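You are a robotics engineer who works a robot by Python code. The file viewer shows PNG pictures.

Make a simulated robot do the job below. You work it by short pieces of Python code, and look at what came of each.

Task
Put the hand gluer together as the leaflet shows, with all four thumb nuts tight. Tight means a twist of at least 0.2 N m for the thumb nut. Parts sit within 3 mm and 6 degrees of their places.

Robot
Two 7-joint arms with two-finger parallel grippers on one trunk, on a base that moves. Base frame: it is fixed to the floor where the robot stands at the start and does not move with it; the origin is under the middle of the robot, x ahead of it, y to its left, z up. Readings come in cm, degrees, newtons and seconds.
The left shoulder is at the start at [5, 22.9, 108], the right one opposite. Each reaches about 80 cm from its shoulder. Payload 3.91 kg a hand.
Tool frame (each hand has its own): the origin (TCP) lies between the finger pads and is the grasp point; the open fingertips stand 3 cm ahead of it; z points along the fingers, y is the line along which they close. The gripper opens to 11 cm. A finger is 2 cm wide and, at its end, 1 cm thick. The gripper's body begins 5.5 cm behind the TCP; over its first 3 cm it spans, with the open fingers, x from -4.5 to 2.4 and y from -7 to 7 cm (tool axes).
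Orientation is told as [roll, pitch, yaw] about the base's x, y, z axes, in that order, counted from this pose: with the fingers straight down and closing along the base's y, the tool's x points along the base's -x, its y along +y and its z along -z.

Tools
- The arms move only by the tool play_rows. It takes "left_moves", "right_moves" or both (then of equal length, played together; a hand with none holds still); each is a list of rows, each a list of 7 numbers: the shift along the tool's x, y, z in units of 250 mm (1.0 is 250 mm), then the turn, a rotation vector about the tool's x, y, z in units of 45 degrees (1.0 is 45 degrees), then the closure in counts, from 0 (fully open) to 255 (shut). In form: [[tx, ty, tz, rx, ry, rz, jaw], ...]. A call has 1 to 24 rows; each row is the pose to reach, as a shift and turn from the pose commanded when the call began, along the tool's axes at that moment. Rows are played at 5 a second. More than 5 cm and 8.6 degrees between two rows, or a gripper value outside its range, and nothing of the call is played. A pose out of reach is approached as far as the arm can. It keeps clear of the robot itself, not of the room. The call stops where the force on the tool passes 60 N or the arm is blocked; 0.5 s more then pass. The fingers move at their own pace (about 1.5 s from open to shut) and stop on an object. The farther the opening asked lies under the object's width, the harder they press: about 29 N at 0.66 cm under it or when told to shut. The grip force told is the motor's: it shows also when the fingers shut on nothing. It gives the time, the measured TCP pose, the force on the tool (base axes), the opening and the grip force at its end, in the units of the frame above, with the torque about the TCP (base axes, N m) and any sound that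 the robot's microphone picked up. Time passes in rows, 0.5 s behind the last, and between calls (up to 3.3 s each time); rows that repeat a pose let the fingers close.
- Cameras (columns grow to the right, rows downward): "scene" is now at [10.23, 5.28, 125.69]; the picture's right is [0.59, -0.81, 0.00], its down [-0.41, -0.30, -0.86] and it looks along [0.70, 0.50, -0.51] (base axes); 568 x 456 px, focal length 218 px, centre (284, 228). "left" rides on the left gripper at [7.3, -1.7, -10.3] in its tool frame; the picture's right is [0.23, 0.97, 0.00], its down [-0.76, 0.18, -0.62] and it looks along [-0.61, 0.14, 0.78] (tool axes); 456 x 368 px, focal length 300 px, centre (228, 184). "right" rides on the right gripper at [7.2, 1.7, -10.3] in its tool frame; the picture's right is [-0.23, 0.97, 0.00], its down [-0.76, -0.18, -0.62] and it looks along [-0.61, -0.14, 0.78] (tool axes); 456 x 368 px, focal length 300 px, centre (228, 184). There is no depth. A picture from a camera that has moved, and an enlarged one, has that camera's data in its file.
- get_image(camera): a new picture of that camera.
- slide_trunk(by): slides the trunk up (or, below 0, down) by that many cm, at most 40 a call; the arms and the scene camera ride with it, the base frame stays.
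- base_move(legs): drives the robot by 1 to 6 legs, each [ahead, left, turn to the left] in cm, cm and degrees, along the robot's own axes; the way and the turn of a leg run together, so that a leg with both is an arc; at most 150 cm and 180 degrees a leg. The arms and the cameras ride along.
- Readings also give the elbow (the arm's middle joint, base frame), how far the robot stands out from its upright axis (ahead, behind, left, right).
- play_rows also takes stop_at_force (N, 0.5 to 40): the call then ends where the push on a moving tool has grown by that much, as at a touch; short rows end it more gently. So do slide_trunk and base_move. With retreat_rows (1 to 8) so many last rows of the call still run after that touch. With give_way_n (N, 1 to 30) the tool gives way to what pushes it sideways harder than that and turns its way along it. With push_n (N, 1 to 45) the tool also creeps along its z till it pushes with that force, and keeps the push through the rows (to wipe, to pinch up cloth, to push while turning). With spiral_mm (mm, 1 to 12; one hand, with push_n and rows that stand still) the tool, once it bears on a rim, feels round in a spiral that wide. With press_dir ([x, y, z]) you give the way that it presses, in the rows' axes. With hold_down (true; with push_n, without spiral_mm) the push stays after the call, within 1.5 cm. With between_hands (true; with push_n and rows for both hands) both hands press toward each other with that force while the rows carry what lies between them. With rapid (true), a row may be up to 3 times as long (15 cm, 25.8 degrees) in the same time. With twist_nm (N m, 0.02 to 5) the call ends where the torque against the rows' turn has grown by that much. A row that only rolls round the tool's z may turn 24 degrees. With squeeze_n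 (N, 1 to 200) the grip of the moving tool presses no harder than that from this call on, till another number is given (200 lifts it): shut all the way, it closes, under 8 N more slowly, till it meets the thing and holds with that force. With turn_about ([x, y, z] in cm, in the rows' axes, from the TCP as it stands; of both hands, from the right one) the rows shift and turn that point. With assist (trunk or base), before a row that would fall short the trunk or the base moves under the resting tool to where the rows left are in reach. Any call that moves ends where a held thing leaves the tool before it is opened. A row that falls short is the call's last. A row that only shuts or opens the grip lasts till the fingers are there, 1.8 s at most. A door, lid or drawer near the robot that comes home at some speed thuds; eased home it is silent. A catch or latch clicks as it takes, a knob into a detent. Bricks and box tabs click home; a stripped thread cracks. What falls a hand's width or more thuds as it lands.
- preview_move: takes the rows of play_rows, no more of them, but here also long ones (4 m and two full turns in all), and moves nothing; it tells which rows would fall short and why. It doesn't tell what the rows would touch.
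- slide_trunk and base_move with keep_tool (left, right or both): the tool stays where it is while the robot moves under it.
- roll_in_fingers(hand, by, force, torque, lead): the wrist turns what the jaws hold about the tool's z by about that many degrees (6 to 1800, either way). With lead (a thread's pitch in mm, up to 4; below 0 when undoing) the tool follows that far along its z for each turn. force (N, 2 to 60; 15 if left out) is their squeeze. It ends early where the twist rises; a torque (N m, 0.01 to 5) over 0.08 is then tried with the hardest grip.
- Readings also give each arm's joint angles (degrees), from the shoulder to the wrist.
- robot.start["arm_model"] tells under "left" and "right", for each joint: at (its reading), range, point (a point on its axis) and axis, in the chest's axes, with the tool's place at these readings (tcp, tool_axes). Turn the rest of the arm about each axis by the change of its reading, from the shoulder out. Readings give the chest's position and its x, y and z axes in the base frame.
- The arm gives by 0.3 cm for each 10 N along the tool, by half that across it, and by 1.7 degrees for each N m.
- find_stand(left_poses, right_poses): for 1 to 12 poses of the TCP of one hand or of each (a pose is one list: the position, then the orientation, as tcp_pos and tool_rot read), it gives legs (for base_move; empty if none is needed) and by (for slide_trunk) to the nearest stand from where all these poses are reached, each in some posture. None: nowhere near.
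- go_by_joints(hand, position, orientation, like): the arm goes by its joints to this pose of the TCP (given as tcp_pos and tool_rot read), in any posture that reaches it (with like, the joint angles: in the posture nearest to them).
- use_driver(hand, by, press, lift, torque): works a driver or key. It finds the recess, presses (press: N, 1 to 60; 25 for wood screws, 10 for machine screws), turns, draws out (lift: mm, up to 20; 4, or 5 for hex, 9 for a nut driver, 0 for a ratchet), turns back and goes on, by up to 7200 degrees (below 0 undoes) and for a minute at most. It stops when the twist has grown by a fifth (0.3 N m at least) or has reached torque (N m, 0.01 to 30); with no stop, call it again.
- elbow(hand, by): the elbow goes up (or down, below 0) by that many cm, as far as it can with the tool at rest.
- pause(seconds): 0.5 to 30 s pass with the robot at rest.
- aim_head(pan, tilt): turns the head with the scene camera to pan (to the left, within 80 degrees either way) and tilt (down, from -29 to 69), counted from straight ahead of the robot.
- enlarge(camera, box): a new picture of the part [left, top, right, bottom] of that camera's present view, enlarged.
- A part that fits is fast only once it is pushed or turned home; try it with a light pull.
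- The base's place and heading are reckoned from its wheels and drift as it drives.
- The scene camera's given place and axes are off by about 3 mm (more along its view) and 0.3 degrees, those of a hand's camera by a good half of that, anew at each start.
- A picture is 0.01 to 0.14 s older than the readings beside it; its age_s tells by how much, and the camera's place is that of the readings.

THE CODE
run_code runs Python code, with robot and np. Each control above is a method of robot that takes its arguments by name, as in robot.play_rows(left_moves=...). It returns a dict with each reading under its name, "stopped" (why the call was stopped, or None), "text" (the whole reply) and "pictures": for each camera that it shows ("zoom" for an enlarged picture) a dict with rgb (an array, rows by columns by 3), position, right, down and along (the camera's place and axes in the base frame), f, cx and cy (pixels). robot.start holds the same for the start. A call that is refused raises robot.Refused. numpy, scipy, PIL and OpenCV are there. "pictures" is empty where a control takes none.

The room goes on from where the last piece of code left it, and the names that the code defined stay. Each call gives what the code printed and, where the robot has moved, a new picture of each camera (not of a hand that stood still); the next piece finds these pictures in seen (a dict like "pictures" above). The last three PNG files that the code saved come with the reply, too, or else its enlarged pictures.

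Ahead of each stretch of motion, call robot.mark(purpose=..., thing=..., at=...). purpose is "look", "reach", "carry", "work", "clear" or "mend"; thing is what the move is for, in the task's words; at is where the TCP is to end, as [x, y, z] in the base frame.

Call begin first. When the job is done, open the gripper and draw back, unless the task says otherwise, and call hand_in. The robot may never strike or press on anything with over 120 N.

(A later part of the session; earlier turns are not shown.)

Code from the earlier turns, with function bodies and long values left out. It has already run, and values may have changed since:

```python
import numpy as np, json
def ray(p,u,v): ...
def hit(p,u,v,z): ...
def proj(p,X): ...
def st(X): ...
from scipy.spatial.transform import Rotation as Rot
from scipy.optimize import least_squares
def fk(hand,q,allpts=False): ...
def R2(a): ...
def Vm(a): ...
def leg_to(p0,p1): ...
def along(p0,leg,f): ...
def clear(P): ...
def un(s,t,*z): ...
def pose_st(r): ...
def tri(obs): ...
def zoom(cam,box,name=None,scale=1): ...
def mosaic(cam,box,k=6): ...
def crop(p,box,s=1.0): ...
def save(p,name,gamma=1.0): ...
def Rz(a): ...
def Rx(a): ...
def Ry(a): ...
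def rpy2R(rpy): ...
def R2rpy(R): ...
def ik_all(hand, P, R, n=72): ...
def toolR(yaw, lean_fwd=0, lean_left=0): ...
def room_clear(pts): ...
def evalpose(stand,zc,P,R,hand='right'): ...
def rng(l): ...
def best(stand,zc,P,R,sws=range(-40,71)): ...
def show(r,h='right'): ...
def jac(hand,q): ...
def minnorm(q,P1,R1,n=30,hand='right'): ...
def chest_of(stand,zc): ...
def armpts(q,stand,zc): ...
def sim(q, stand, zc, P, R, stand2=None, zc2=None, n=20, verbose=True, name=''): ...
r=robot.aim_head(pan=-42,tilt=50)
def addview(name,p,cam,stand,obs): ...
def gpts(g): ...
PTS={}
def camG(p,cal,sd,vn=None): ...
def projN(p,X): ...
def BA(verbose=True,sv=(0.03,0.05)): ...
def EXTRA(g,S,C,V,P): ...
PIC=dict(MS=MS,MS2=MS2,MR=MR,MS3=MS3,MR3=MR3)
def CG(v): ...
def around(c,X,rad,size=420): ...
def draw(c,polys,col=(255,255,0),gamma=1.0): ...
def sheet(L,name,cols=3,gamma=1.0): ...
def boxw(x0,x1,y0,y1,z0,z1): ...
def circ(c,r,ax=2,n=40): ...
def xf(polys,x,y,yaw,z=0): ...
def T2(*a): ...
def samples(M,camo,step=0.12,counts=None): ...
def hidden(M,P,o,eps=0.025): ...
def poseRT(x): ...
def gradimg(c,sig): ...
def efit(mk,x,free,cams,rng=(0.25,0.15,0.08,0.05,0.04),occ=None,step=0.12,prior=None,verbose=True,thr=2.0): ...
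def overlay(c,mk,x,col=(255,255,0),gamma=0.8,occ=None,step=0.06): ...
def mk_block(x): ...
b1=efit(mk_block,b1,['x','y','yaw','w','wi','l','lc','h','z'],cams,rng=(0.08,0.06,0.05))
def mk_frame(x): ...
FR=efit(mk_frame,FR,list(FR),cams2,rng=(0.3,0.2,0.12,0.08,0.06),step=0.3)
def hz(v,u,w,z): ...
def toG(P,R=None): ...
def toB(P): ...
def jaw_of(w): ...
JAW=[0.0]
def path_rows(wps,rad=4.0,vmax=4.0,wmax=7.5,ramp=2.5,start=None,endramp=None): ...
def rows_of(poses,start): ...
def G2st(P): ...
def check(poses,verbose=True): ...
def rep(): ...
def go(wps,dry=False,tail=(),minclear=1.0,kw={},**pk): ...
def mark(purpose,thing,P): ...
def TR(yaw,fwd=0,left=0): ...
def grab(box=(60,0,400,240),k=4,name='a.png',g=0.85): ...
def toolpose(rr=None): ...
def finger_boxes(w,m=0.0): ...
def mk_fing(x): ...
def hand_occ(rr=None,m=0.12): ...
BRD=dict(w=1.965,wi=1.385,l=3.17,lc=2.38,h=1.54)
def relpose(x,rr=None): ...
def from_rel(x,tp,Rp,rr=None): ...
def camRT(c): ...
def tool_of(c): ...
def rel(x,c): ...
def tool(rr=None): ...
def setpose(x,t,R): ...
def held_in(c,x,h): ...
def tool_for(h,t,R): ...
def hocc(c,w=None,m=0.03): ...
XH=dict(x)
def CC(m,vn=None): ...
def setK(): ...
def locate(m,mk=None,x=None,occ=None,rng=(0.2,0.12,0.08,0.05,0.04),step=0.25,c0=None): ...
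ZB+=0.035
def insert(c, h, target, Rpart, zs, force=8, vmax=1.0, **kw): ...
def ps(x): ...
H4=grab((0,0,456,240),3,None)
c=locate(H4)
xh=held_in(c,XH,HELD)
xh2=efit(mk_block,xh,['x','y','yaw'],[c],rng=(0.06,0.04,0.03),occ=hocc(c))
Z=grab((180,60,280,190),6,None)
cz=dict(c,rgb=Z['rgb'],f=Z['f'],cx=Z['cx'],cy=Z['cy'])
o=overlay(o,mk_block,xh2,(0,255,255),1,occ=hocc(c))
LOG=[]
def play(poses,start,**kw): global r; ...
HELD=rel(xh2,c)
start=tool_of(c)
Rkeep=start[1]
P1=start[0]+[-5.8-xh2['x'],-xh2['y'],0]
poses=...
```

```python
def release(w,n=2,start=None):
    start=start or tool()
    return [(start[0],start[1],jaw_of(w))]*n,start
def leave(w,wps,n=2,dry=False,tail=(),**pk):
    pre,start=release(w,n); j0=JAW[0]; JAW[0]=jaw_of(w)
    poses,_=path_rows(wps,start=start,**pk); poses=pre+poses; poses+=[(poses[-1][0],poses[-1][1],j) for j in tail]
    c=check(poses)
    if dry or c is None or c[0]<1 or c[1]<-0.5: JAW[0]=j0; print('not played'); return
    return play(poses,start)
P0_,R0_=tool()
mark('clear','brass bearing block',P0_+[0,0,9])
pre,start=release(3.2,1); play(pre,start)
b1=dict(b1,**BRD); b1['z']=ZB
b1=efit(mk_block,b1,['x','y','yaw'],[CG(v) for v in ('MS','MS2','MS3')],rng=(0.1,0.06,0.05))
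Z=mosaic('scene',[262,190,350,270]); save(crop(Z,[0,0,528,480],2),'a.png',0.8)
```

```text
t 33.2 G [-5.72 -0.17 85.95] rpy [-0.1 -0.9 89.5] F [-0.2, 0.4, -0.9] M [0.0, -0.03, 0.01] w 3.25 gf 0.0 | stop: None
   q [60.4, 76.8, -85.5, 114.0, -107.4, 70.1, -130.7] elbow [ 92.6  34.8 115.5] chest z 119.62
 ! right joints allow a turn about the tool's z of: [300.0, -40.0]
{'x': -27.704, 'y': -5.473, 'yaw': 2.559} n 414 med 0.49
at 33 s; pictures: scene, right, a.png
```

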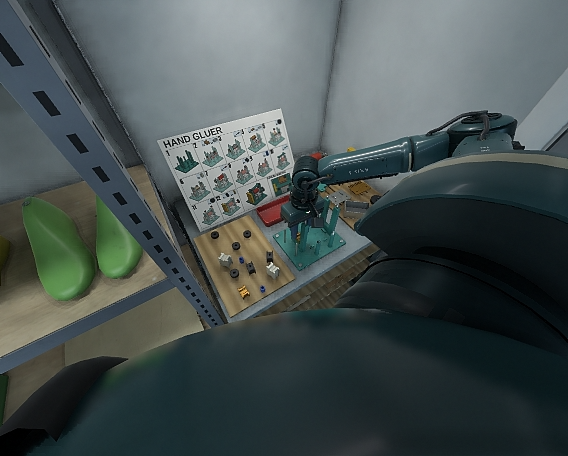

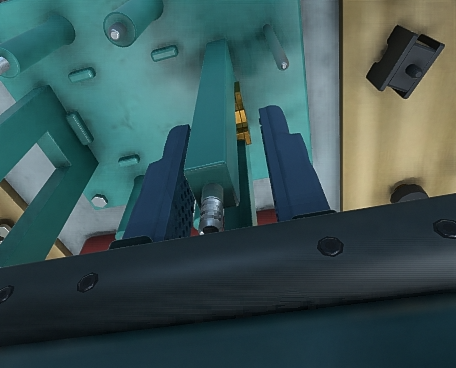

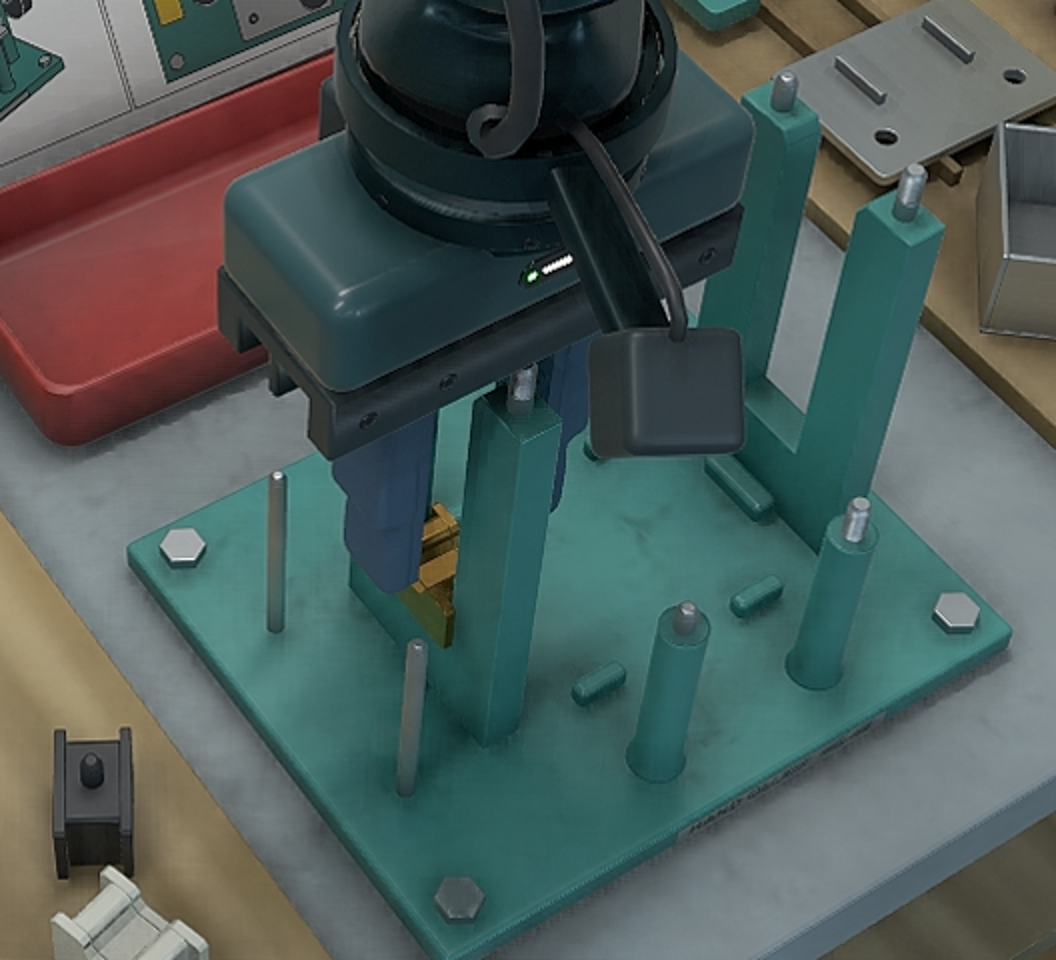

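```python
P0_,R0_=tool()
Pg=np.array([b1['x'],b1['y'],ZB+0.6+3]); Rg=TR(90+b1['yaw'])
mark('reach','second brass bearing block',Pg)
go([(P0_+[0,0,10.5],R0_),(Pg+[0,0,13],Rg,jaw_of(3.6)),(Pg+[0,0,3],Rg,jaw_of(3.4)),(Pg,Rg,jaw_of(3.2))],rad=[2.5,7,1,1],endramp=4,tail=[jaw_of(1.0)])
print(Pg,R2rpy(Rg))
def inhand_on_board(mk,x,free=('x','y','yaw'),box=(130,30,330,200),k=5,rng=(0.12,0.08,0.05,0.03),name='a.png',dx=0.0):
    m=grab(box,k,None); c=CC(m); P,R=tool_of(c)
    x=dict(x); t=np.array([x['x'],x['y'],x['z']]); t=t-R[:,1]*((t-P)@R[:,1]); x.update(x=t[0],y=t[1],rx=0,ry=0)
    x=efit(mk,x,list(free),[c],rng=rng,occ=hocc(c))
    h=rel(x,c); print('in hand',h[0].round(3),Rot.from_matrix(h[1]).as_euler('xyz',degrees=True).round(2))
    if name: save(overlay(c,mk,x,occ=hocc(c)),name)
    return x,h,m
XH,HELD,m=inhand_on_board(mk_block,b1)
```

```text
plan: rows 16 clear 4.7 margin 16 reach 36.7 q [  57.   41.  -92.  114. -122.   79.  -97.] elbow [ 80.  46. 106.]
t 37.1 G [-27.69  -5.71  80.49] rpy [-0.1  0.1 92.6] F [-0.4, 0.6, 0.0] M [-0.01, -0.01, 0.03] w 1.94 gf 28.1 | stop: None
   q [56.7, 41.0, -91.7, 113.8, -122.8, 79.5, -97.4] elbow [ 80.2  45.7 106.2] chest z 119.71
 ! right joints allow a turn about the tool's z of: [310.0, -80.0]
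[-27.70373287  -5.47250198  80.615     ] [ 0.          0.         92.55858043]
{'x': -27.708, 'y': -5.483, 'yaw': 2.753} n 101 med 0.46
in hand [-0.238  0.012  3.47 ] [-1.7987e+02 -1.5000e-01 -9.0130e+01]
at 37 s; pictures: scene, right, a.png
```

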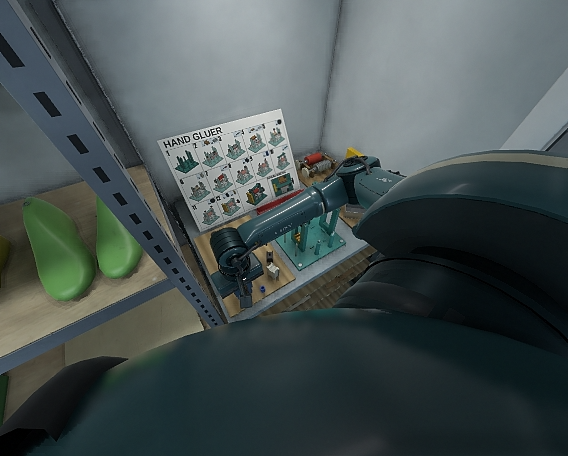

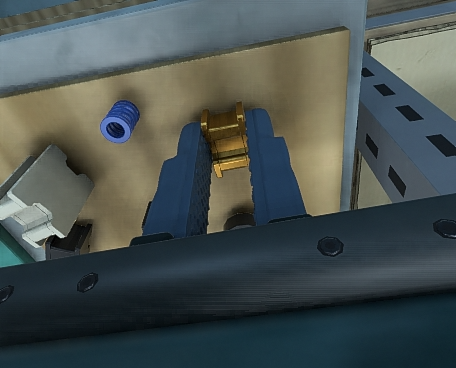

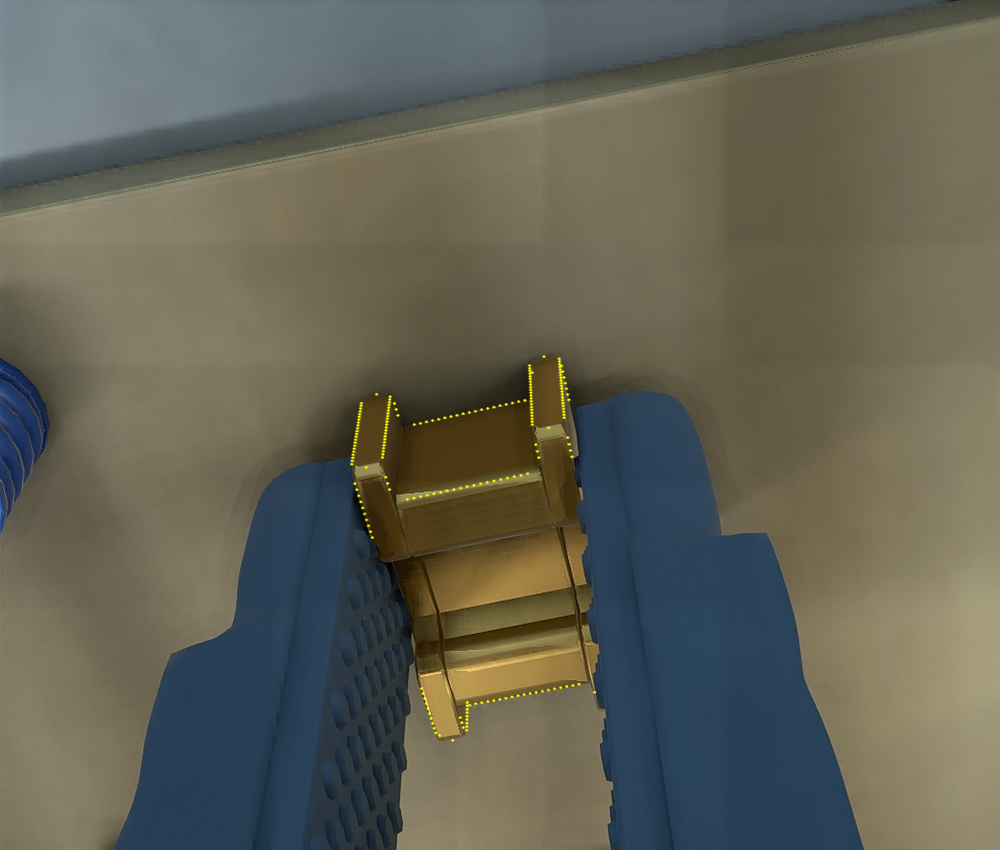

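```python
def carry(h,t,Rp,zc=None,lift=None,mids=(),rad=None,dry=False,slow=4,**kw):
    P0_,R0_=tool(); Pt,Rt=tool_for(h,t,Rp); zc=Pt[2]+2.5 if zc is None else zc
    w=[(np.r_[P0_[:2],zc if lift is None else P0_[2]+lift],R0_)]+list(mids)+[(np.r_[Pt[:2],zc],Rt),(Pt,Rt)]
    rr=rad or [5]+[5]*len(mids)+[(zc-Pt[2])*0.5,1]
    poses,start=path_rows(w,rad=rr,**kw)
    # ease the last centimetre
    pre=[p for p in poses if not(np.linalg.norm(p[0]-Pt)<1.3)]
    poses=pre+[(Pt+[0,0,d],Rt,JAW[0]) for d in (1.1,0.6,0.25,0.0)]
    c_=check(poses); print('target',Pt.round(2),R2rpy(Rt).round(1))
    if dry: return
    assert c_ is not None and c_[0]>1 and c_[1]>-0.5
    return play(poses,start)
mark('carry','second brass bearing block',[5.8,0,86])
carry(HELD,[5.8,0,90.3],Rz(0),zc=96.5)
m=grab((0,0,456,240),3,None); c=locate(m)
xh=efit(mk_block,held_in(c,XH,HELD),['x','y','yaw'],[c],rng=(0.06,0.04,0.03),occ=hocc(c)); print(ps(held_in(c,XH,HELD)))
o=overlay(c,mk_frame,FR,occ=hocc(c),step=0.15); o=overlay(o,mk_block,xh,(0,255,255),1,occ=hocc(c)); save(o,'a.png')
```

```text
plan: rows 17 clear 3.2 margin 14 reach 38.9 q [  66.   92.  -80.  108.  -94.   77. -154.] elbow [ 95.  28. 120.]
target [ 5.8  -0.23 93.77] [-0.1  0.1 89.9]
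t 40.8 G [ 5.900e+00 -9.000e-02  9.371e+01] rpy [ 0.4  0.2 90.4] F [-0.9, 0.3, -0.7] M [0.05, -0.02, 0.01] w 1.93 gf 27.2 | stop: None
   q [63.3, 92.1, -76.9, 107.6, -92.8, 76.9, -155.6] elbow [ 94.6  28.1 120. ] chest z 119.66
 ! right joints allow a turn about the tool's z of: [320.0, -10.0]
{'x': 0.019, 'y': -0.06, 'z': 85.06, 'rx': 0.254, 'ry': -0.05, 'yaw': 0.058} n 557 med 0.49
{'x': 5.842, 'y': 0.226, 'yaw': 0.319} n 101 med 0.66
{'x': 5.843, 'y': 0.214, 'z': 90.175, 'rx': -0.317, 'ry': 0.601, 'yaw': 0.418}
at 41 s; pictures: scene, right, a.png
```

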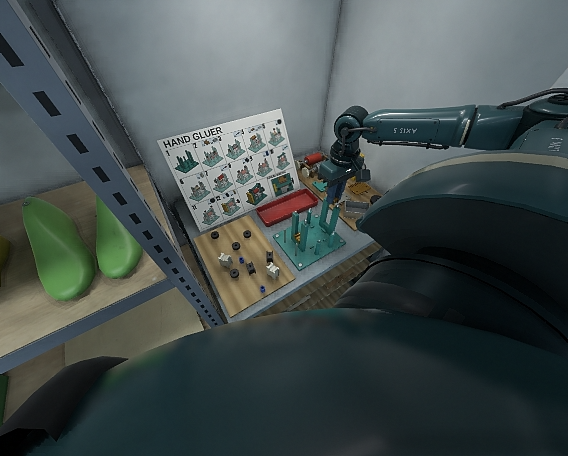

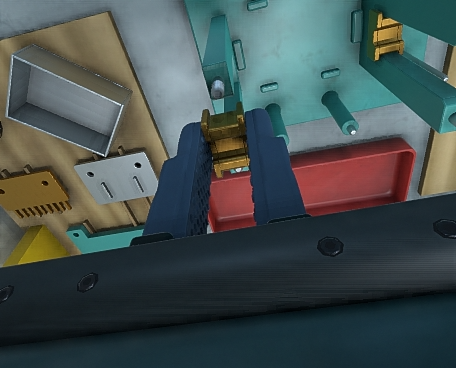

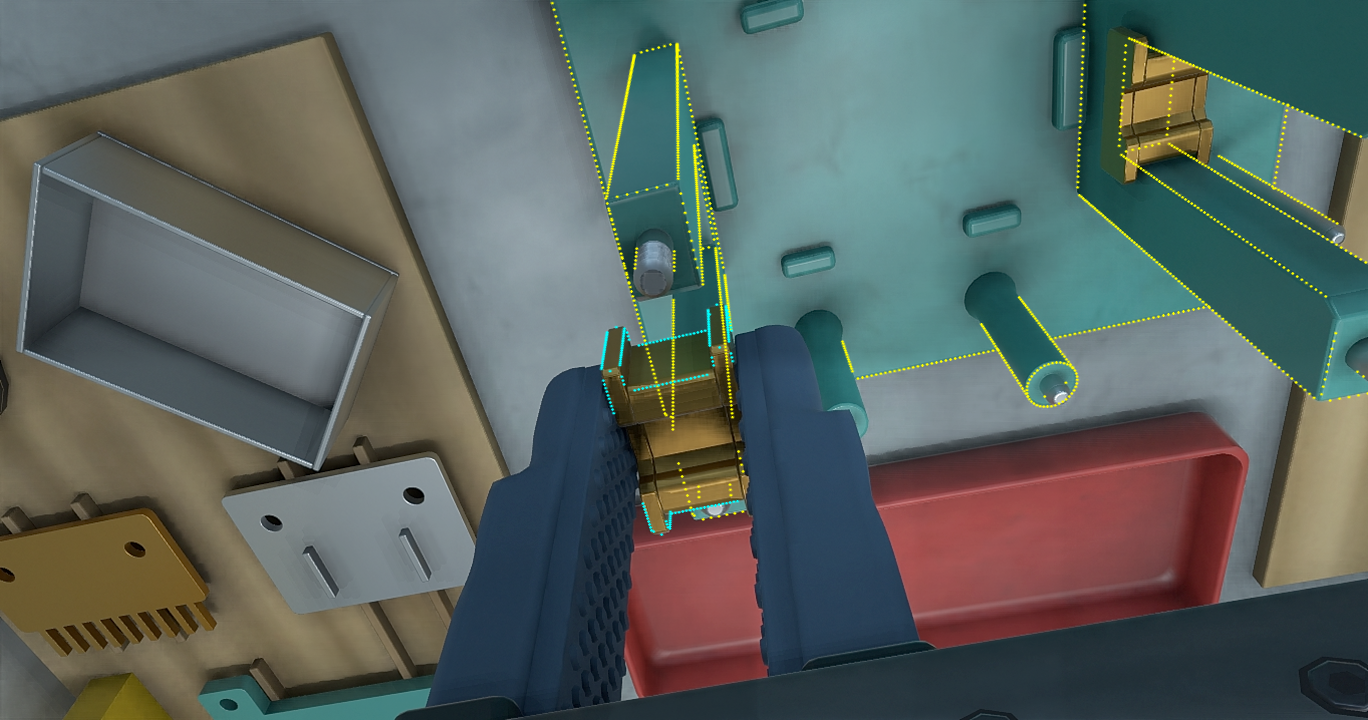

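```python
def pnp(m,obs,sig=(0.08,0.1),P=None):
    P=P or PTS; ns=list(obs); X=np.array([P[n] for n in ns]); U=np.array([obs[n] for n in ns])
    def res(v): return np.r_[(projN(CC(m,v),X)-U).ravel()/0.8,v/np.r_[[sig[0]]*3,[sig[1]]*3]]
    s=least_squares(res,np.zeros(6),loss='soft_l1'); c=CC(m,s.x); print('pnp',s.x.round(2),{n:e.round(1).tolist() for n,e in zip(ns,projN(c,X)-U)}); return c
H6=m; o6=dict(fFR=(653,280),cL=(1060,397),gB=(1338,237),fBR=(716,510),trBL=(318,469),trFL=(368,316),trFR=(35,164),trBR=(18,350),tabH1=(413.5,495.5),tabH2=(271,522.5),combH1=(134.5,549.5),brFL=(228,705))
cb=pnp(m,o6); print(ps(held_in(cb,XH,HELD)))
def mk_trough(x):
    a,b,h,t=x['l']/2,x['w']/2,x['h'],0.2
    return dict(edges=boxw(-a,a,-b,b,0,h)+[boxw(-a+t,a-t,-b+t,b-t,0,h)[1]],occ=[(-a,a,-b,-b+t,0,h),(-a,a,b-t,b,0,h),(-a,-a+t,-b,b,0,h),(a-t,a,-b,b,0,h),(-a,a,-b,b,0,t)])
cams=[CG(v) for v in ('MS','MS2','MS3','MR')]+[cb]
tr=efit(mk_trough,dict(l=8.4,w=5.7,h=3.1,x=20.14,y=0.35,z=ZB,yaw=-41),['x','y','yaw','l','w','h'],cams,step=0.25)
Z=grab((180,60,280,190),6,None); cz=dict(cb,rgb=Z['rgb'],f=Z['f'],cx=Z['cx'],cy=Z['cy'])
sheet([overlay(cz,mk_frame,FR,occ=hocc(c),step=0.1),overlay(around(cb,[20,0.3,79],6.5,780),mk_trough,tr,step=0.2)],'a.png',2)
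# cleats on the plate
for uv in [(808,259),(991,218),(717,163),(1068,78),(772,13)]: print(hit(cb,*uv,FR['zpl']+0.4).round(2))
```

```text
pnp [ 0.04  0.05  0.08  0.08 -0.04  0.06] {'fFR': [0.8, 0.8], 'cL': [0.3, -0.4], 'gB': [0.4, 1.5], 'fBR': [-0.6, -2.1], 'trBL': [-4.9, -3.1], 'trFL': [-1.2, -1.1], 'trFR': [1.5, 1.5], 'trBR': [-0.0, 1.8], 'tabH1': [-0.5, 0.2], 'tabH2': [-0.2, 0.4], 'combH1': [-0.7, -0.4], 'brFL': [266.6, -44.6]}
{'x': 5.835, 'y': 0.207, 'z': 90.198, 'rx': -0.141, 'ry': 0.579, 'yaw': 0.404}
{'x': 20.129, 'y': 0.355, 'yaw': -41.437, 'l': 8.626, 'w': 5.819, 'h': 3.12} n 1429 med 0.49
[ 2.69  3.21 77.49]
[-2.67  3.22 77.49]
[ 4.790e+00 -7.000e-02  7.749e+01]
[-4.730e+00 -7.000e-02  7.749e+01]
[ 2.7  -3.31 77.49]
at 41 s; pictures: a.png
```

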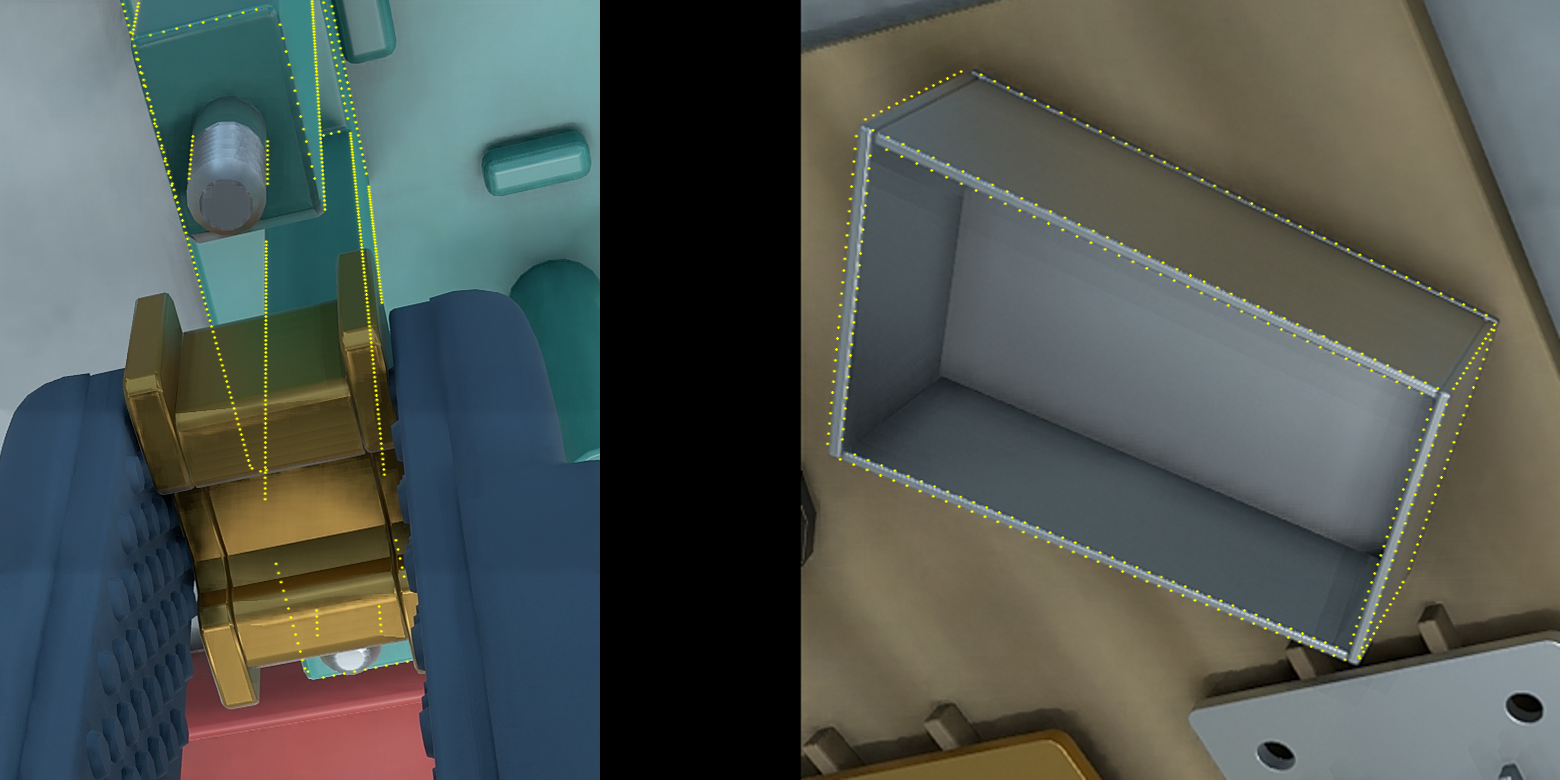

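```python
def plunge(c,dxy,zend,dyaw=0,first=(0.1,0.25,0.5),step=0.9,force=8,about=None,**kw):
    start=tool_of(c); Rk=Rz(dyaw)@start[1]; P1=start[0]+[dxy[0],dxy[1],0]
    if about is not None: P1=P1+(Rz(dyaw)-np.eye(3))@(start[0]-np.array(about))
    zs=[P1[2]-d for d in first if P1[2]-d>zend]; z=zs[-1] if zs else P1[2]; n=int(np.ceil((z-zend)/step)); zs+=list(np.linspace(z,zend,n+1)[1:])
    poses=[(np.r_[P1[:2],z],Rk,JAW[0]) for z in zs]
    assert check(poses)[0]>1
    return play(poses,start,stop_at_force=force,**kw)
plunge(c,(5.8-5.84,-0.215),85.85,dyaw=-0.35)
```

```text
plan: rows 12 clear 3.2 margin 17 reach 41.3 q [  57.   87.  -83.  103.  -97.   65. -154.] elbow [ 94.  30. 118.]
t 44.8 G [ 5.86 -0.24 85.87] rpy [ 0.3  0.3 89.8] F [0.5, 0.1, -1.2] M [-0.02, 0.02, -0.01] w 1.93 gf 28.2 | stop: None
   q [55.8, 87.5, -82.1, 102.8, -97.3, 64.9, -154.2] elbow [ 94.2  30.2 118. ] chest z 119.67
 ! right joints allow a turn about the tool's z of: [320.0, -10.0]
at 45 s; pictures: scene, right
```

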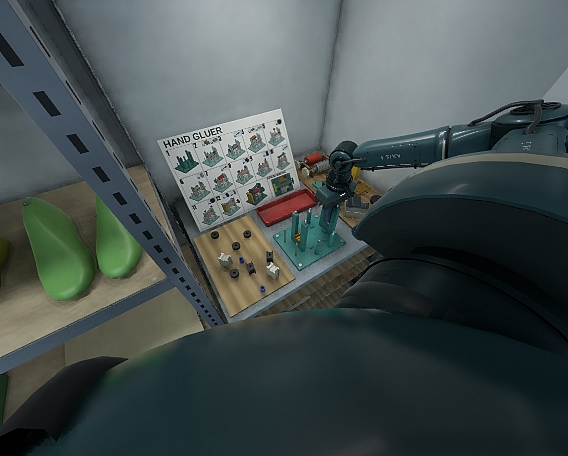

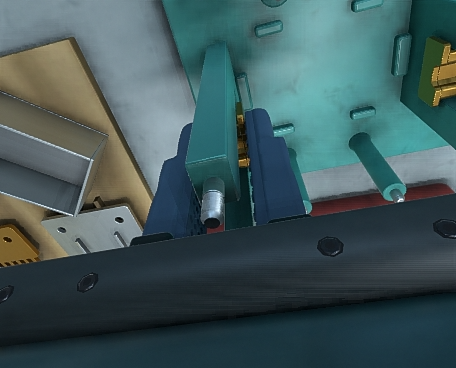

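```python
def mk_trough(x):
    a,b,h,t=x['l']/2,x['w']/2,x['h'],0.15
    return dict(edges=boxw(-a,a,-b,b,0,h)+[boxw(-a+t,a-t,-b+t,b-t,0,h)[1]],occ=[(-a,a,-b,-b+t,0,h),(-a,a,b-t,b,0,h),(-a,-a+t,-b,b,0,h),(a-t,a,-b,b,0,h),(-a,a,-b,b,0,t)])
tr=efit(mk_trough,dict(tr,l=8.4,w=5.7),['x','y','yaw','l','w','h'],cams,rng=(0.1,0.06,0.05),step=0.25)
P0_,R0_=tool()
mark('clear','second brass bearing block',P0_+[0,0,10])
pre,start=release(3.2,1); play(pre,start)
Rg=TR(tr['yaw']); Pg=np.array([tr['x'],tr['y'],ZB+3.1-1.3+3])+Rg[:,0]*0.9
mark('reach','glue trough',Pg)
path_rows.__defaults__=(4.0,4.2,8.2,2.5,None,None)
go([(P0_+[0,0,5],R0_),(P0_+[0,0,10],TR(85)),(Pg+[-2,0,13],TR(20),jaw_of(6)),(Pg+[0,0,4],Rg,jaw_of(7.4)),(Pg,Rg,jaw_of(7.0))],rad=[1,1.5,6,2,1],endramp=3.5,tail=[jaw_of(4.9)])
print(Pg)
XH,HELD,m=inhand_on_board(mk_trough,tr,box=(60,0,400,240),k=3)
```

```text
{'x': 20.107, 'y': 0.351, 'yaw': -41.469, 'l': 8.282, 'w': 5.779, 'h': 3.134} n 1314 med 0.42
t 45.5 G [ 5.86 -0.23 85.86] rpy [ 0.3  0.3 89.8] F [-0.4, -0.5, 0.1] M [-0.01, 0.02, -0.01] w 3.24 gf 0.0 | stop: None
   q [55.8, 87.5, -82.1, 102.8, -97.3, 64.8, -154.2] elbow [ 94.2  30.2 118. ] chest z 119.67
 ! right joints allow a turn about the tool's z of: [320.0, -10.0]
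plan: rows 23 clear 3.2 margin 18 reach 51.2 q [ 53.  84. -86.  74. -83.  57. -53.] elbow [ 94.  31. 117.]
t 50.8 G [19.28  0.8  81.87] rpy [  0.2   0.1 -41.8] F [0.4, 0.4, 0.1] M [0.04, -0.04, 0.01] w 5.76 gf 25.8 | stop: None
   q [47.0, 84.3, -79.8, 73.7, -84.2, 57.5, -52.1] elbow [ 93.9  31.1 116.9] chest z 119.96
 ! right joints allow a turn about the tool's z of: [220.0, -120.0]
[19.43300055  0.9469583  81.815     ]
{'x': 19.956, 'y': 0.21, 'yaw': -41.509} n 241 med 0.69
in hand [-0.911 -0.007  4.852] [1.7983e+02 1.1000e-01 1.7974e+02]
at 51 s; pictures: scene, right, a.png
```

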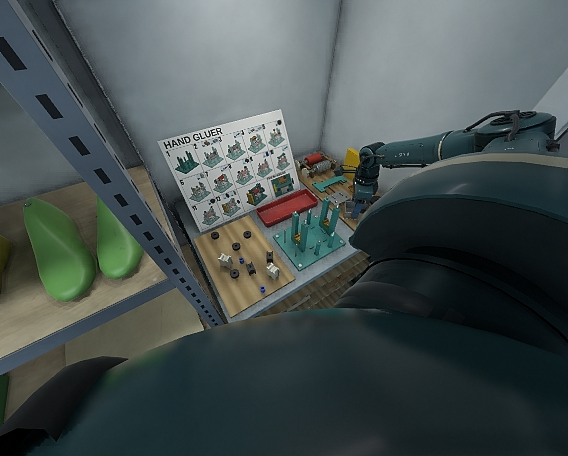

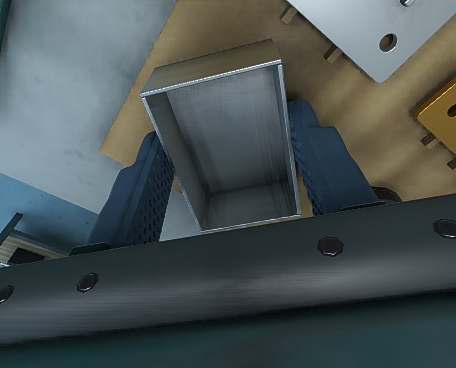

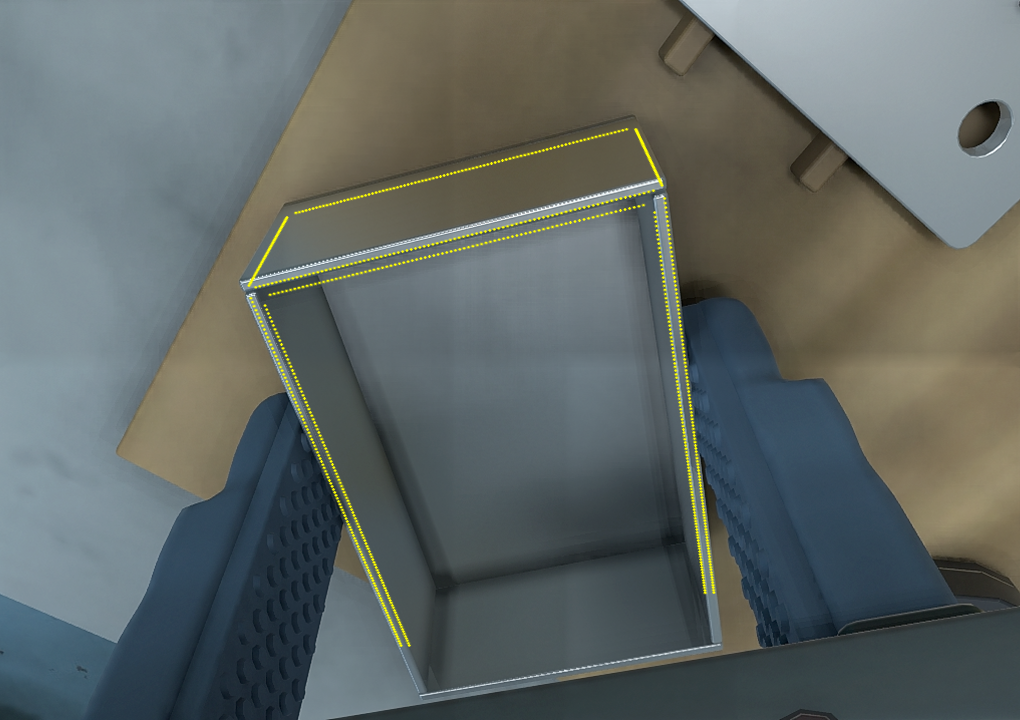

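```python
def pfit(pts,x,free,views,prior={}):
    # pts(x)->dict name->local point ; views: list of (cam,{name:(u,v)})
    x0=dict(x)
    def res(v):
        y=dict(x); y.update(zip(free,v)); R,t=poseRT(y); P=pts(y)
        return np.concatenate([(projN(c,[R@np.array(P[n],float)+t for n in o])-np.array(list(o.values()))).ravel() for c,o in views]+[[(y[k]-x0[k])/s for k,s in prior.items()]])
    s=least_squares(res,[x[k] for k in free]); y=dict(x); y.update(zip(free,s.x)); print({k:round(float(y[k]),3) for k in free},s.fun.round(1)); return y
c=CC(m)
tp=lambda x:dict(a=(-x['l']/2,-x['w']/2,x['h']),b=(-x['l']/2,x['w']/2,x['h']),c=(x['l']/2,x['w']/2,x['h']),d=(x['l']/2,-x['w']/2,x['h']),e=(-x['l']/2,-x['w']/2,0),f=(-x['l']/2,x['w']/2,0))
XH=pfit(tp,XH,['x','y','yaw','l','w','h'],[(c,dict(a=(241,283),b=(663,179),c=(722,650),d=(422,699),e=(285,204),f=(633,117)))])
HELD=rel(XH,c); print(HELD[0],Rot.from_matrix(HELD[1]).as_euler('xyz',degrees=True))
carry(HELD,[0,0,78.6],Rz(0),zc=98,dry=True)
```

```text
{'x': 19.947, 'y': 0.223, 'yaw': -41.516, 'l': 8.575, 'w': 5.759, 'h': 3.29} [-0.4 -0.6  0.2  0.4 -0.5 -0.6  0.   0.7  0.6  0.9  0.1 -0.7]
[-8.94662602e-01 -2.51182829e-03  4.85159909e+00] [1.79832894e+02 1.08916351e-01 1.79744659e+02]
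plan: rows 17 clear 3.2 margin 29 reach 50.8 q [  48.   79.  -76.  107. -106.   66.  -51.] elbow [ 93.  33. 115.]
target [-8.900e-01 -1.000e-02  8.345e+01] [ 0.2  0.1 -0.3]
at 51 s; pictures: none, as the robot has not moved
```

```python
mark('carry','glue trough',[-0.9,0,82])
P0_,R0_=tool(); Pt,Rt=tool_for(HELD,[0,0,82.0],Rz(0))
poses,start=path_rows([(P0_+[0,0,3],R0_),(np.r_[P0_[:2]+[-1,0],99.5],TR(-22)),(np.r_[Pt[:2],99.8],Rt),(np.r_[Pt[:2],96.5],Rt),(Pt+[0,0,1.2],Rt)],rad=[1,5,2,1,1])
poses+=[(Pt+[0,0,d],Rt,JAW[0]) for d in (0.6,0.25,0)]
print(np.array([p[0] for p in poses]).round(1)); check(poses)
play(poses,start)
m=grab((0,0,456,240),3,None); c=locate(m)
xh=held_in(c,XH,HELD); print(ps(xh))
o=overlay(c,mk_frame,FR,occ=hocc(c),step=0.15); o=overlay(o,mk_trough,xh,(0,255,255),1,occ=hocc(c)); save(o,'a.png')
```

```text
[[19.3  0.8 82.7]
 [19.3  0.8 85.1]
 [19.   0.8 89. ]
 [18.7  0.8 93. ]
 [18.1  0.8 96.9]
 [15.1  0.7 99.3]
 [11.1  0.5 99.6]
 [ 7.2  0.3 99.7]
 [ 3.2  0.2 99.7]
 [-0.6  0.  99.1]
 [-0.9 -0.  95.2]
 [-0.9 -0.  91.2]
 [-0.9 -0.  88.8]
 [-0.9 -0.  88.1]
 [-0.9 -0.  87.5]
 [-0.9 -0.  87.1]
 [-0.9 -0.  86.9]]
plan: rows 17 clear 3.2 margin 27 reach 50.8 q [  50.   82.  -73.  110. -104.   70.  -51.] elbow [ 94.  32. 116.]
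t 54.5 G [-7.300e-01 -1.000e-02  8.685e+01] rpy [ 0.2  0.1 -0.3] F [0.5, 0.0, -3.2] M [0.02, 0.03, -0.02] w 5.76 gf 26.2 | stop: None
   q [44.9, 81.9, -67.7, 110.1, -103.8, 71.0, -51.6] elbow [ 93.4  32.  116.4] chest z 119.96
 ! right joints allow a turn about the tool's z of: [220.0, -120.0]
{'x': -0.148, 'y': 0.028, 'z': 85.001, 'rx': -0.09, 'ry': 0.236, 'yaw': 0.173} n 299 med 0.73
{'x': 0.323, 'y': -0.026, 'z': 81.999, 'rx': 0.145, 'ry': -0.272, 'yaw': -0.217}
at 55 s; pictures: scene, right, a.png
```

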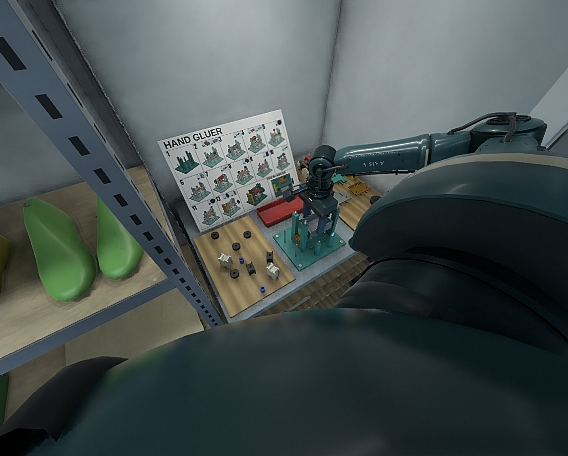

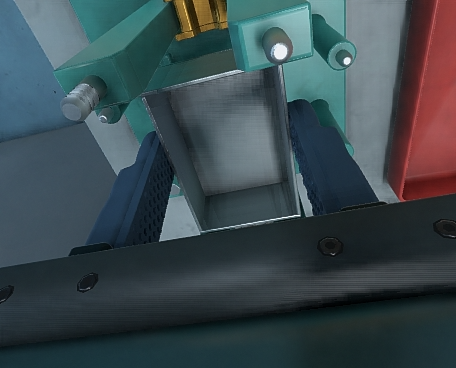

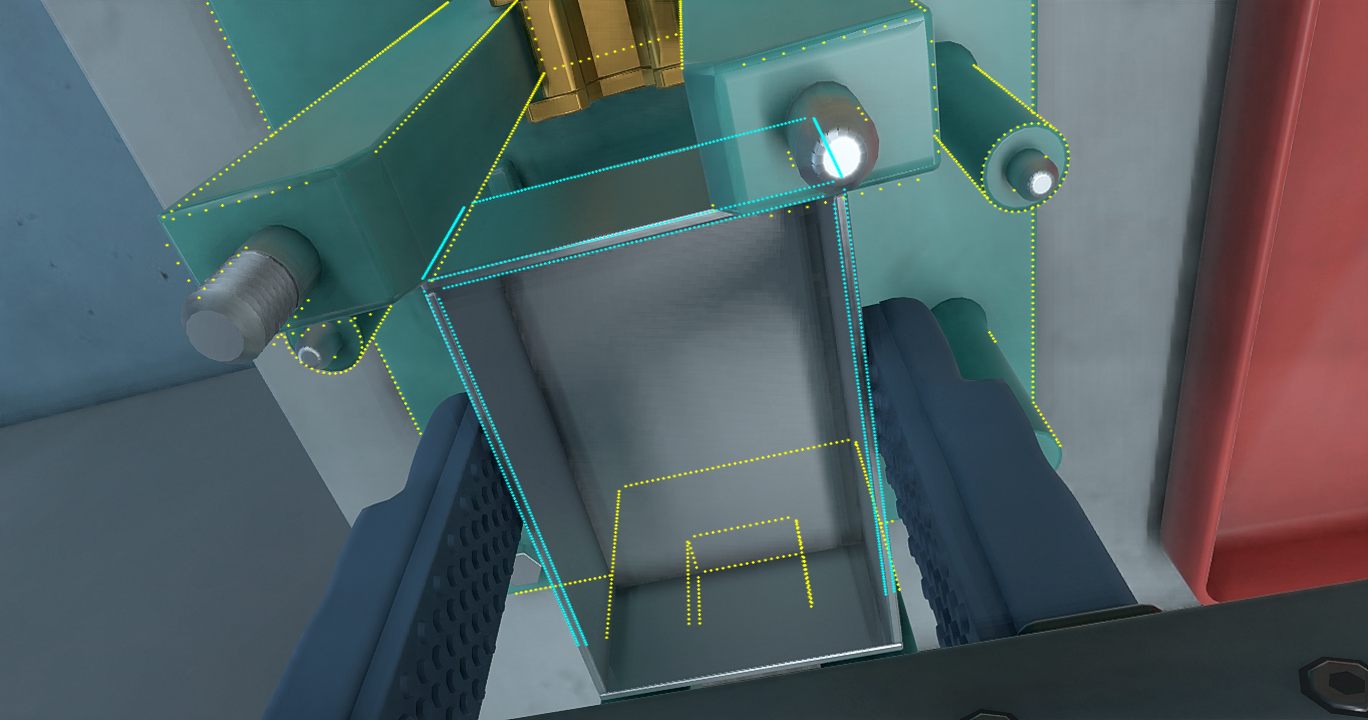

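```python
H7=m; o7=dict(fFL=(214,335),fBL=(841.5,156),tL=(309,355),cL=(1041,184))
c=pnp(m,o7); xh=held_in(c,XH,HELD); print(ps(xh))
print(hit(c,497,180,FR['zpl']+0.4))
save(crop(overlay(c,mk_frame,FR,occ=hocc(c),step=0.1),[100,0,1150,450],1.2),'a.png')
```

```text
pnp [ 0.    0.11  0.16 -0.01  0.05 -0.01] {'fFL': [0.1, -1.0], 'fBL': [-0.2, 1.2], 'tL': [-0.2, 1.2], 'cL': [0.5, -1.0]}
{'x': 0.347, 'y': -0.029, 'z': 81.94, 'rx': 0.089, 'ry': -0.052, 'yaw': -0.006}
[-3.15011291 -3.39839693 77.49493567]
at 55 s; pictures: a.png
```

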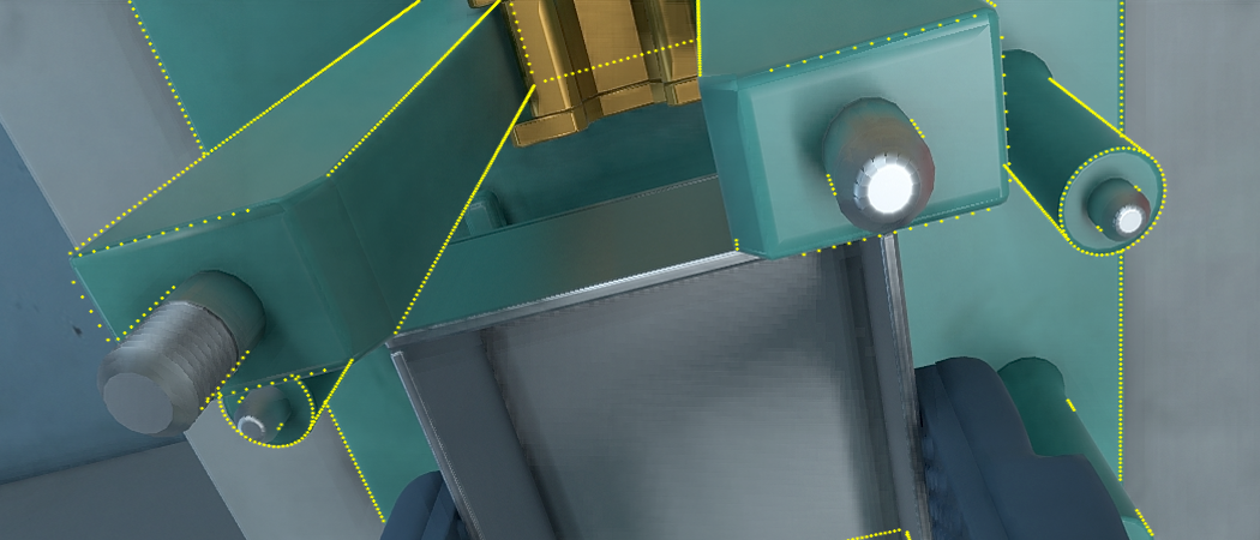

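```python
o6b=dict(o6); o6b['brFR']=o6b.pop('brFL'); [o6b.pop(k) for k in ('trBL','trFL','trFR','trBR')]
addview('H6',H6,'right',1,o6b); PIC['H6']=H6; addview('H7',H7,'right',1,o7); PIC['H7']=H7
zend=tool_of(c)[0][2]-(xh['z']-FR['zpl'])-0.25
plunge(c,(-xh['x'],-xh['y']),zend,first=(0.05,0.3,0.8),force=5)
print(zend)
m=grab((0,0,456,240),3)
```

```text
plan: rows 8 clear 4.3 margin 34 reach 40.3 q [  41.   77.  -71.  105. -108.   65.  -51.] elbow [ 93.  33. 114.]
t 57.6 G [-9.50e-01  2.00e-02  8.21e+01] rpy [ 0.2  0.  -0.3] F [0.4, -0.1, -2.2] M [-0.04, 0.04, -0.01] w 5.76 gf 26.0 | stop: stopped in row 8 (right hand): the force on the tool changed by as much as was asked; the commanded pose now lies on the row's line, as far along as the tool got
   q [42.0, 77.2, -72.0, 104.7, -108.3, 64.7, -50.9] elbow [ 92.8  33.1 114.3] chest z 120.24
 ! right joints allow a turn about the tool's z of: [220.0, -120.0]
 ! stopped in row 8 (right hand): the force on the tool changed by as much as was asked; the commanded pose now lies on the row's line, as far along as the tool got
81.69740655172
at 58 s; pictures: scene, right, a.png
```

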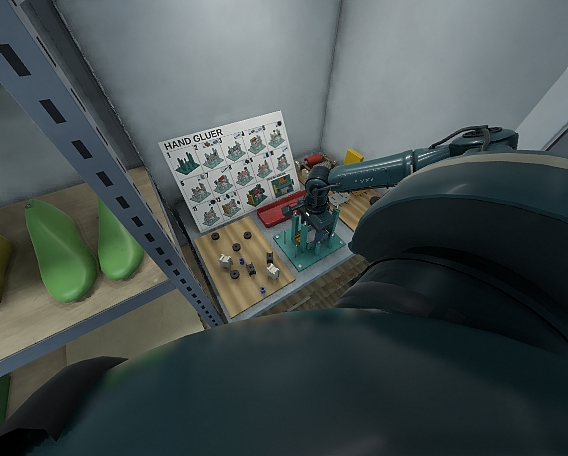

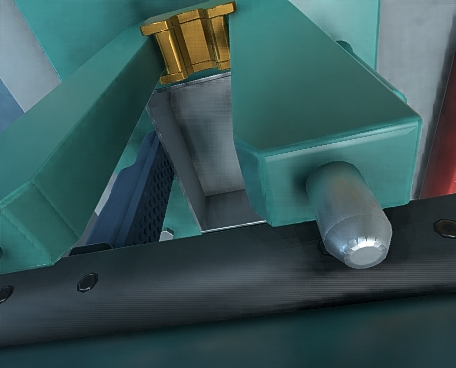

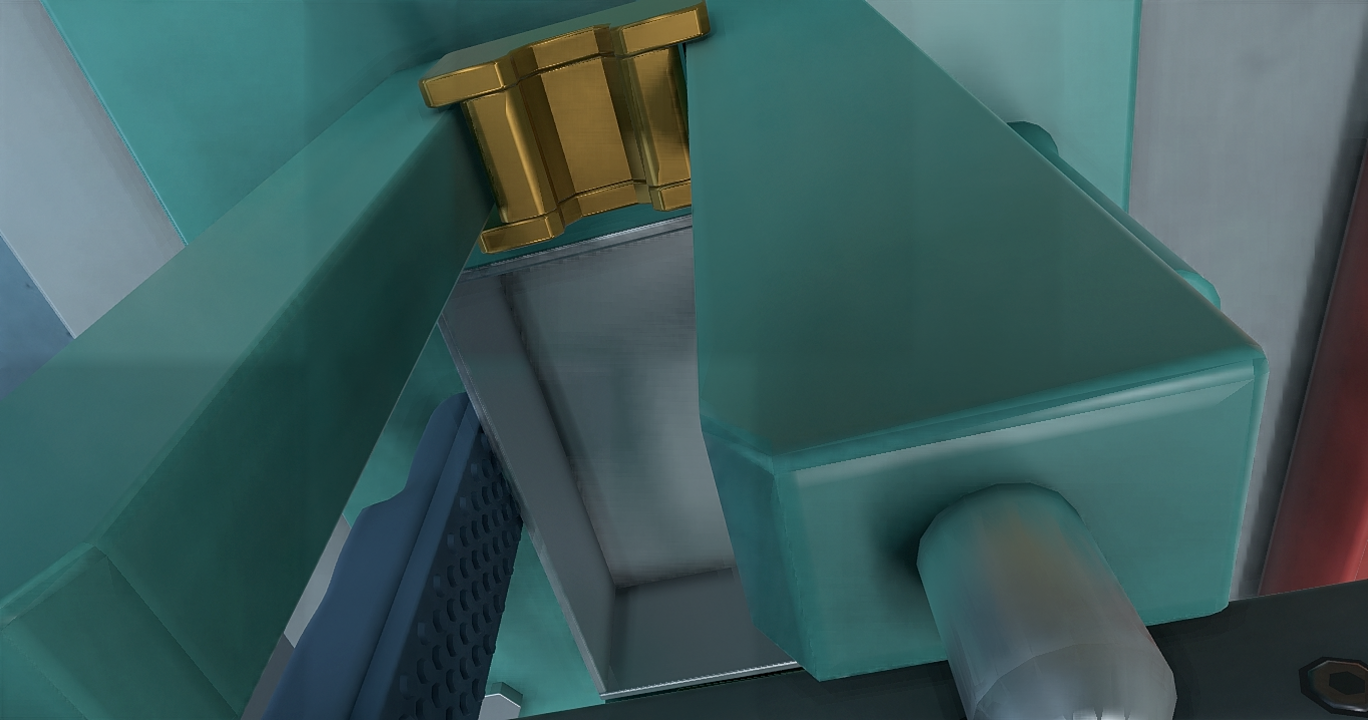

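```python
def mk_roller(x):
    C=[((0,0,0),0,x['R'],-x['L'],x['L'])]
    C+=[((0,0,0),0,x['rc'],-x['c1'],-x['L'],'as'),((0,0,0),0,x['rc'],x['L'],x['c1'],'bs'),((0,0,0),0,x['rs'],-x['c2'],-x['c1'],'s'),((0,0,0),0,x['rs'],x['c1'],x['c2'],'s')]
    C+=[((0,0,0),0,x['rc'],x['g1'],-x['c2'],'bs'),((0,0,0),0,x['rg'],x['g0'],x['g1']),((0,0,0),0,x['rc'],x['c2'],x['e1'])]
    if 'e2' in x: C+=[((0,0,0),0,x['rt'],x['e1'],x['e2'],'s')]
    return dict(cyl=C)
cs=[CG(v) for v in ('MS','MS2','MS3')]
print('gear face G',T2(('MS',1162,150),('MS2',1019,172),('MS3',702,190)),'tip',T2(('MS',1481,138),('MS2',1308,160),('MS3',905,109)))
print('gear face R',T2(('MS',1136,88),('MS2',996,107)),'end',T2(('MS',1401,75),('MS2',1237,97),('MS3',831,74)))
rg=dict(R=1.9,L=3.2,rc=0.75,c1=4.6,rs=0.4,c2=7.0,g1=-8.3,g0=-9.3,rg=1.95,e1=8.6,e2=9.4,rt=0.35,x=25.6,y=25.6,z=80.6,yaw=-0.7)
rg=efit(mk_roller,rg,['x','y','z','yaw'],cs,rng=(0.4,0.3,0.2),step=0.2)
rg=efit(mk_roller,rg,['x','y','z','yaw','R','L','rc','c1','rs','c2','g1','g0','rg','e1','rt'],cs,rng=(0.25,0.15,0.1,0.07),step=0.2)
sheet([overlay(crop(c_,np.r_[proj(c_,[25.6,27,80.6])-[230,110],proj(c_,[25.6,27,80.6])+[230,110]],3),mk_roller,rg,step=0.12) for c_ in (cs[0],cs[2])],'a.png',1)
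# wall corner line
def plane_of(c,u1,u2): n=np.cross(ray(c,*u1),ray(c,*u2)); n[2]=0; n/=np.linalg.norm(n); return n,n@c['position']
A=[];b=[]
for v,u in (('MS',(1413,0)),('MS3',(800,2)),('MS2',(1257,0))):
    c_=CG(v); d=ray(c_,*u); n=np.array([d[1],-d[0]]); n/=np.linalg.norm(n); A.append(n); b.append(n@c_['position'][:2])
w=np.linalg.lstsq(np.array(A),np.array(b),rcond=None)[0]; print('wall corner G',w,G2st(np.r_[w,0]))
print('bench corner',T2(('MS',1393,44),('MS2',1236,52),('MS3',790,48)),T2(('MS',1941,797),('MS2',1683,797)))
```

```text
gear face G (array([16.56, 27.07, 79.65]), np.float64(1.3)) tip (array([35.86, 27.6 , 79.12]), np.float64(1.0))
gear face R (array([16.89, 34.17, 79.17]), np.float64(0.7)) end (array([32.79, 32.8 , 80.3 ]), np.float64(0.5))
{'x': 25.341, 'y': 25.436, 'z': 80.999, 'yaw': -0.247} n 1243 med 1.14
{'x': 25.295, 'y': 25.452, 'z': 81.104, 'yaw': 0.604, 'R': 1.946, 'L': 3.249, 'rc': 0.612, 'c1': 4.684, 'rs': 0.407, 'c2': 6.92, 'g1': -8.434, 'g0': -9.503, 'rg': 2.111, 'e1': 8.685, 'rt': 0.379} n 1147 med 0.80
wall corner G [37.99040492 42.86470172] [117.66901719  97.76631991   0.        ]
bench corner (array([37.91, 43.21, 75.87]), np.float64(0.9)) (array([ 37.51, -11.43,  75.86]), np.float64(0.3))
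at 58 s; pictures: a.png
```

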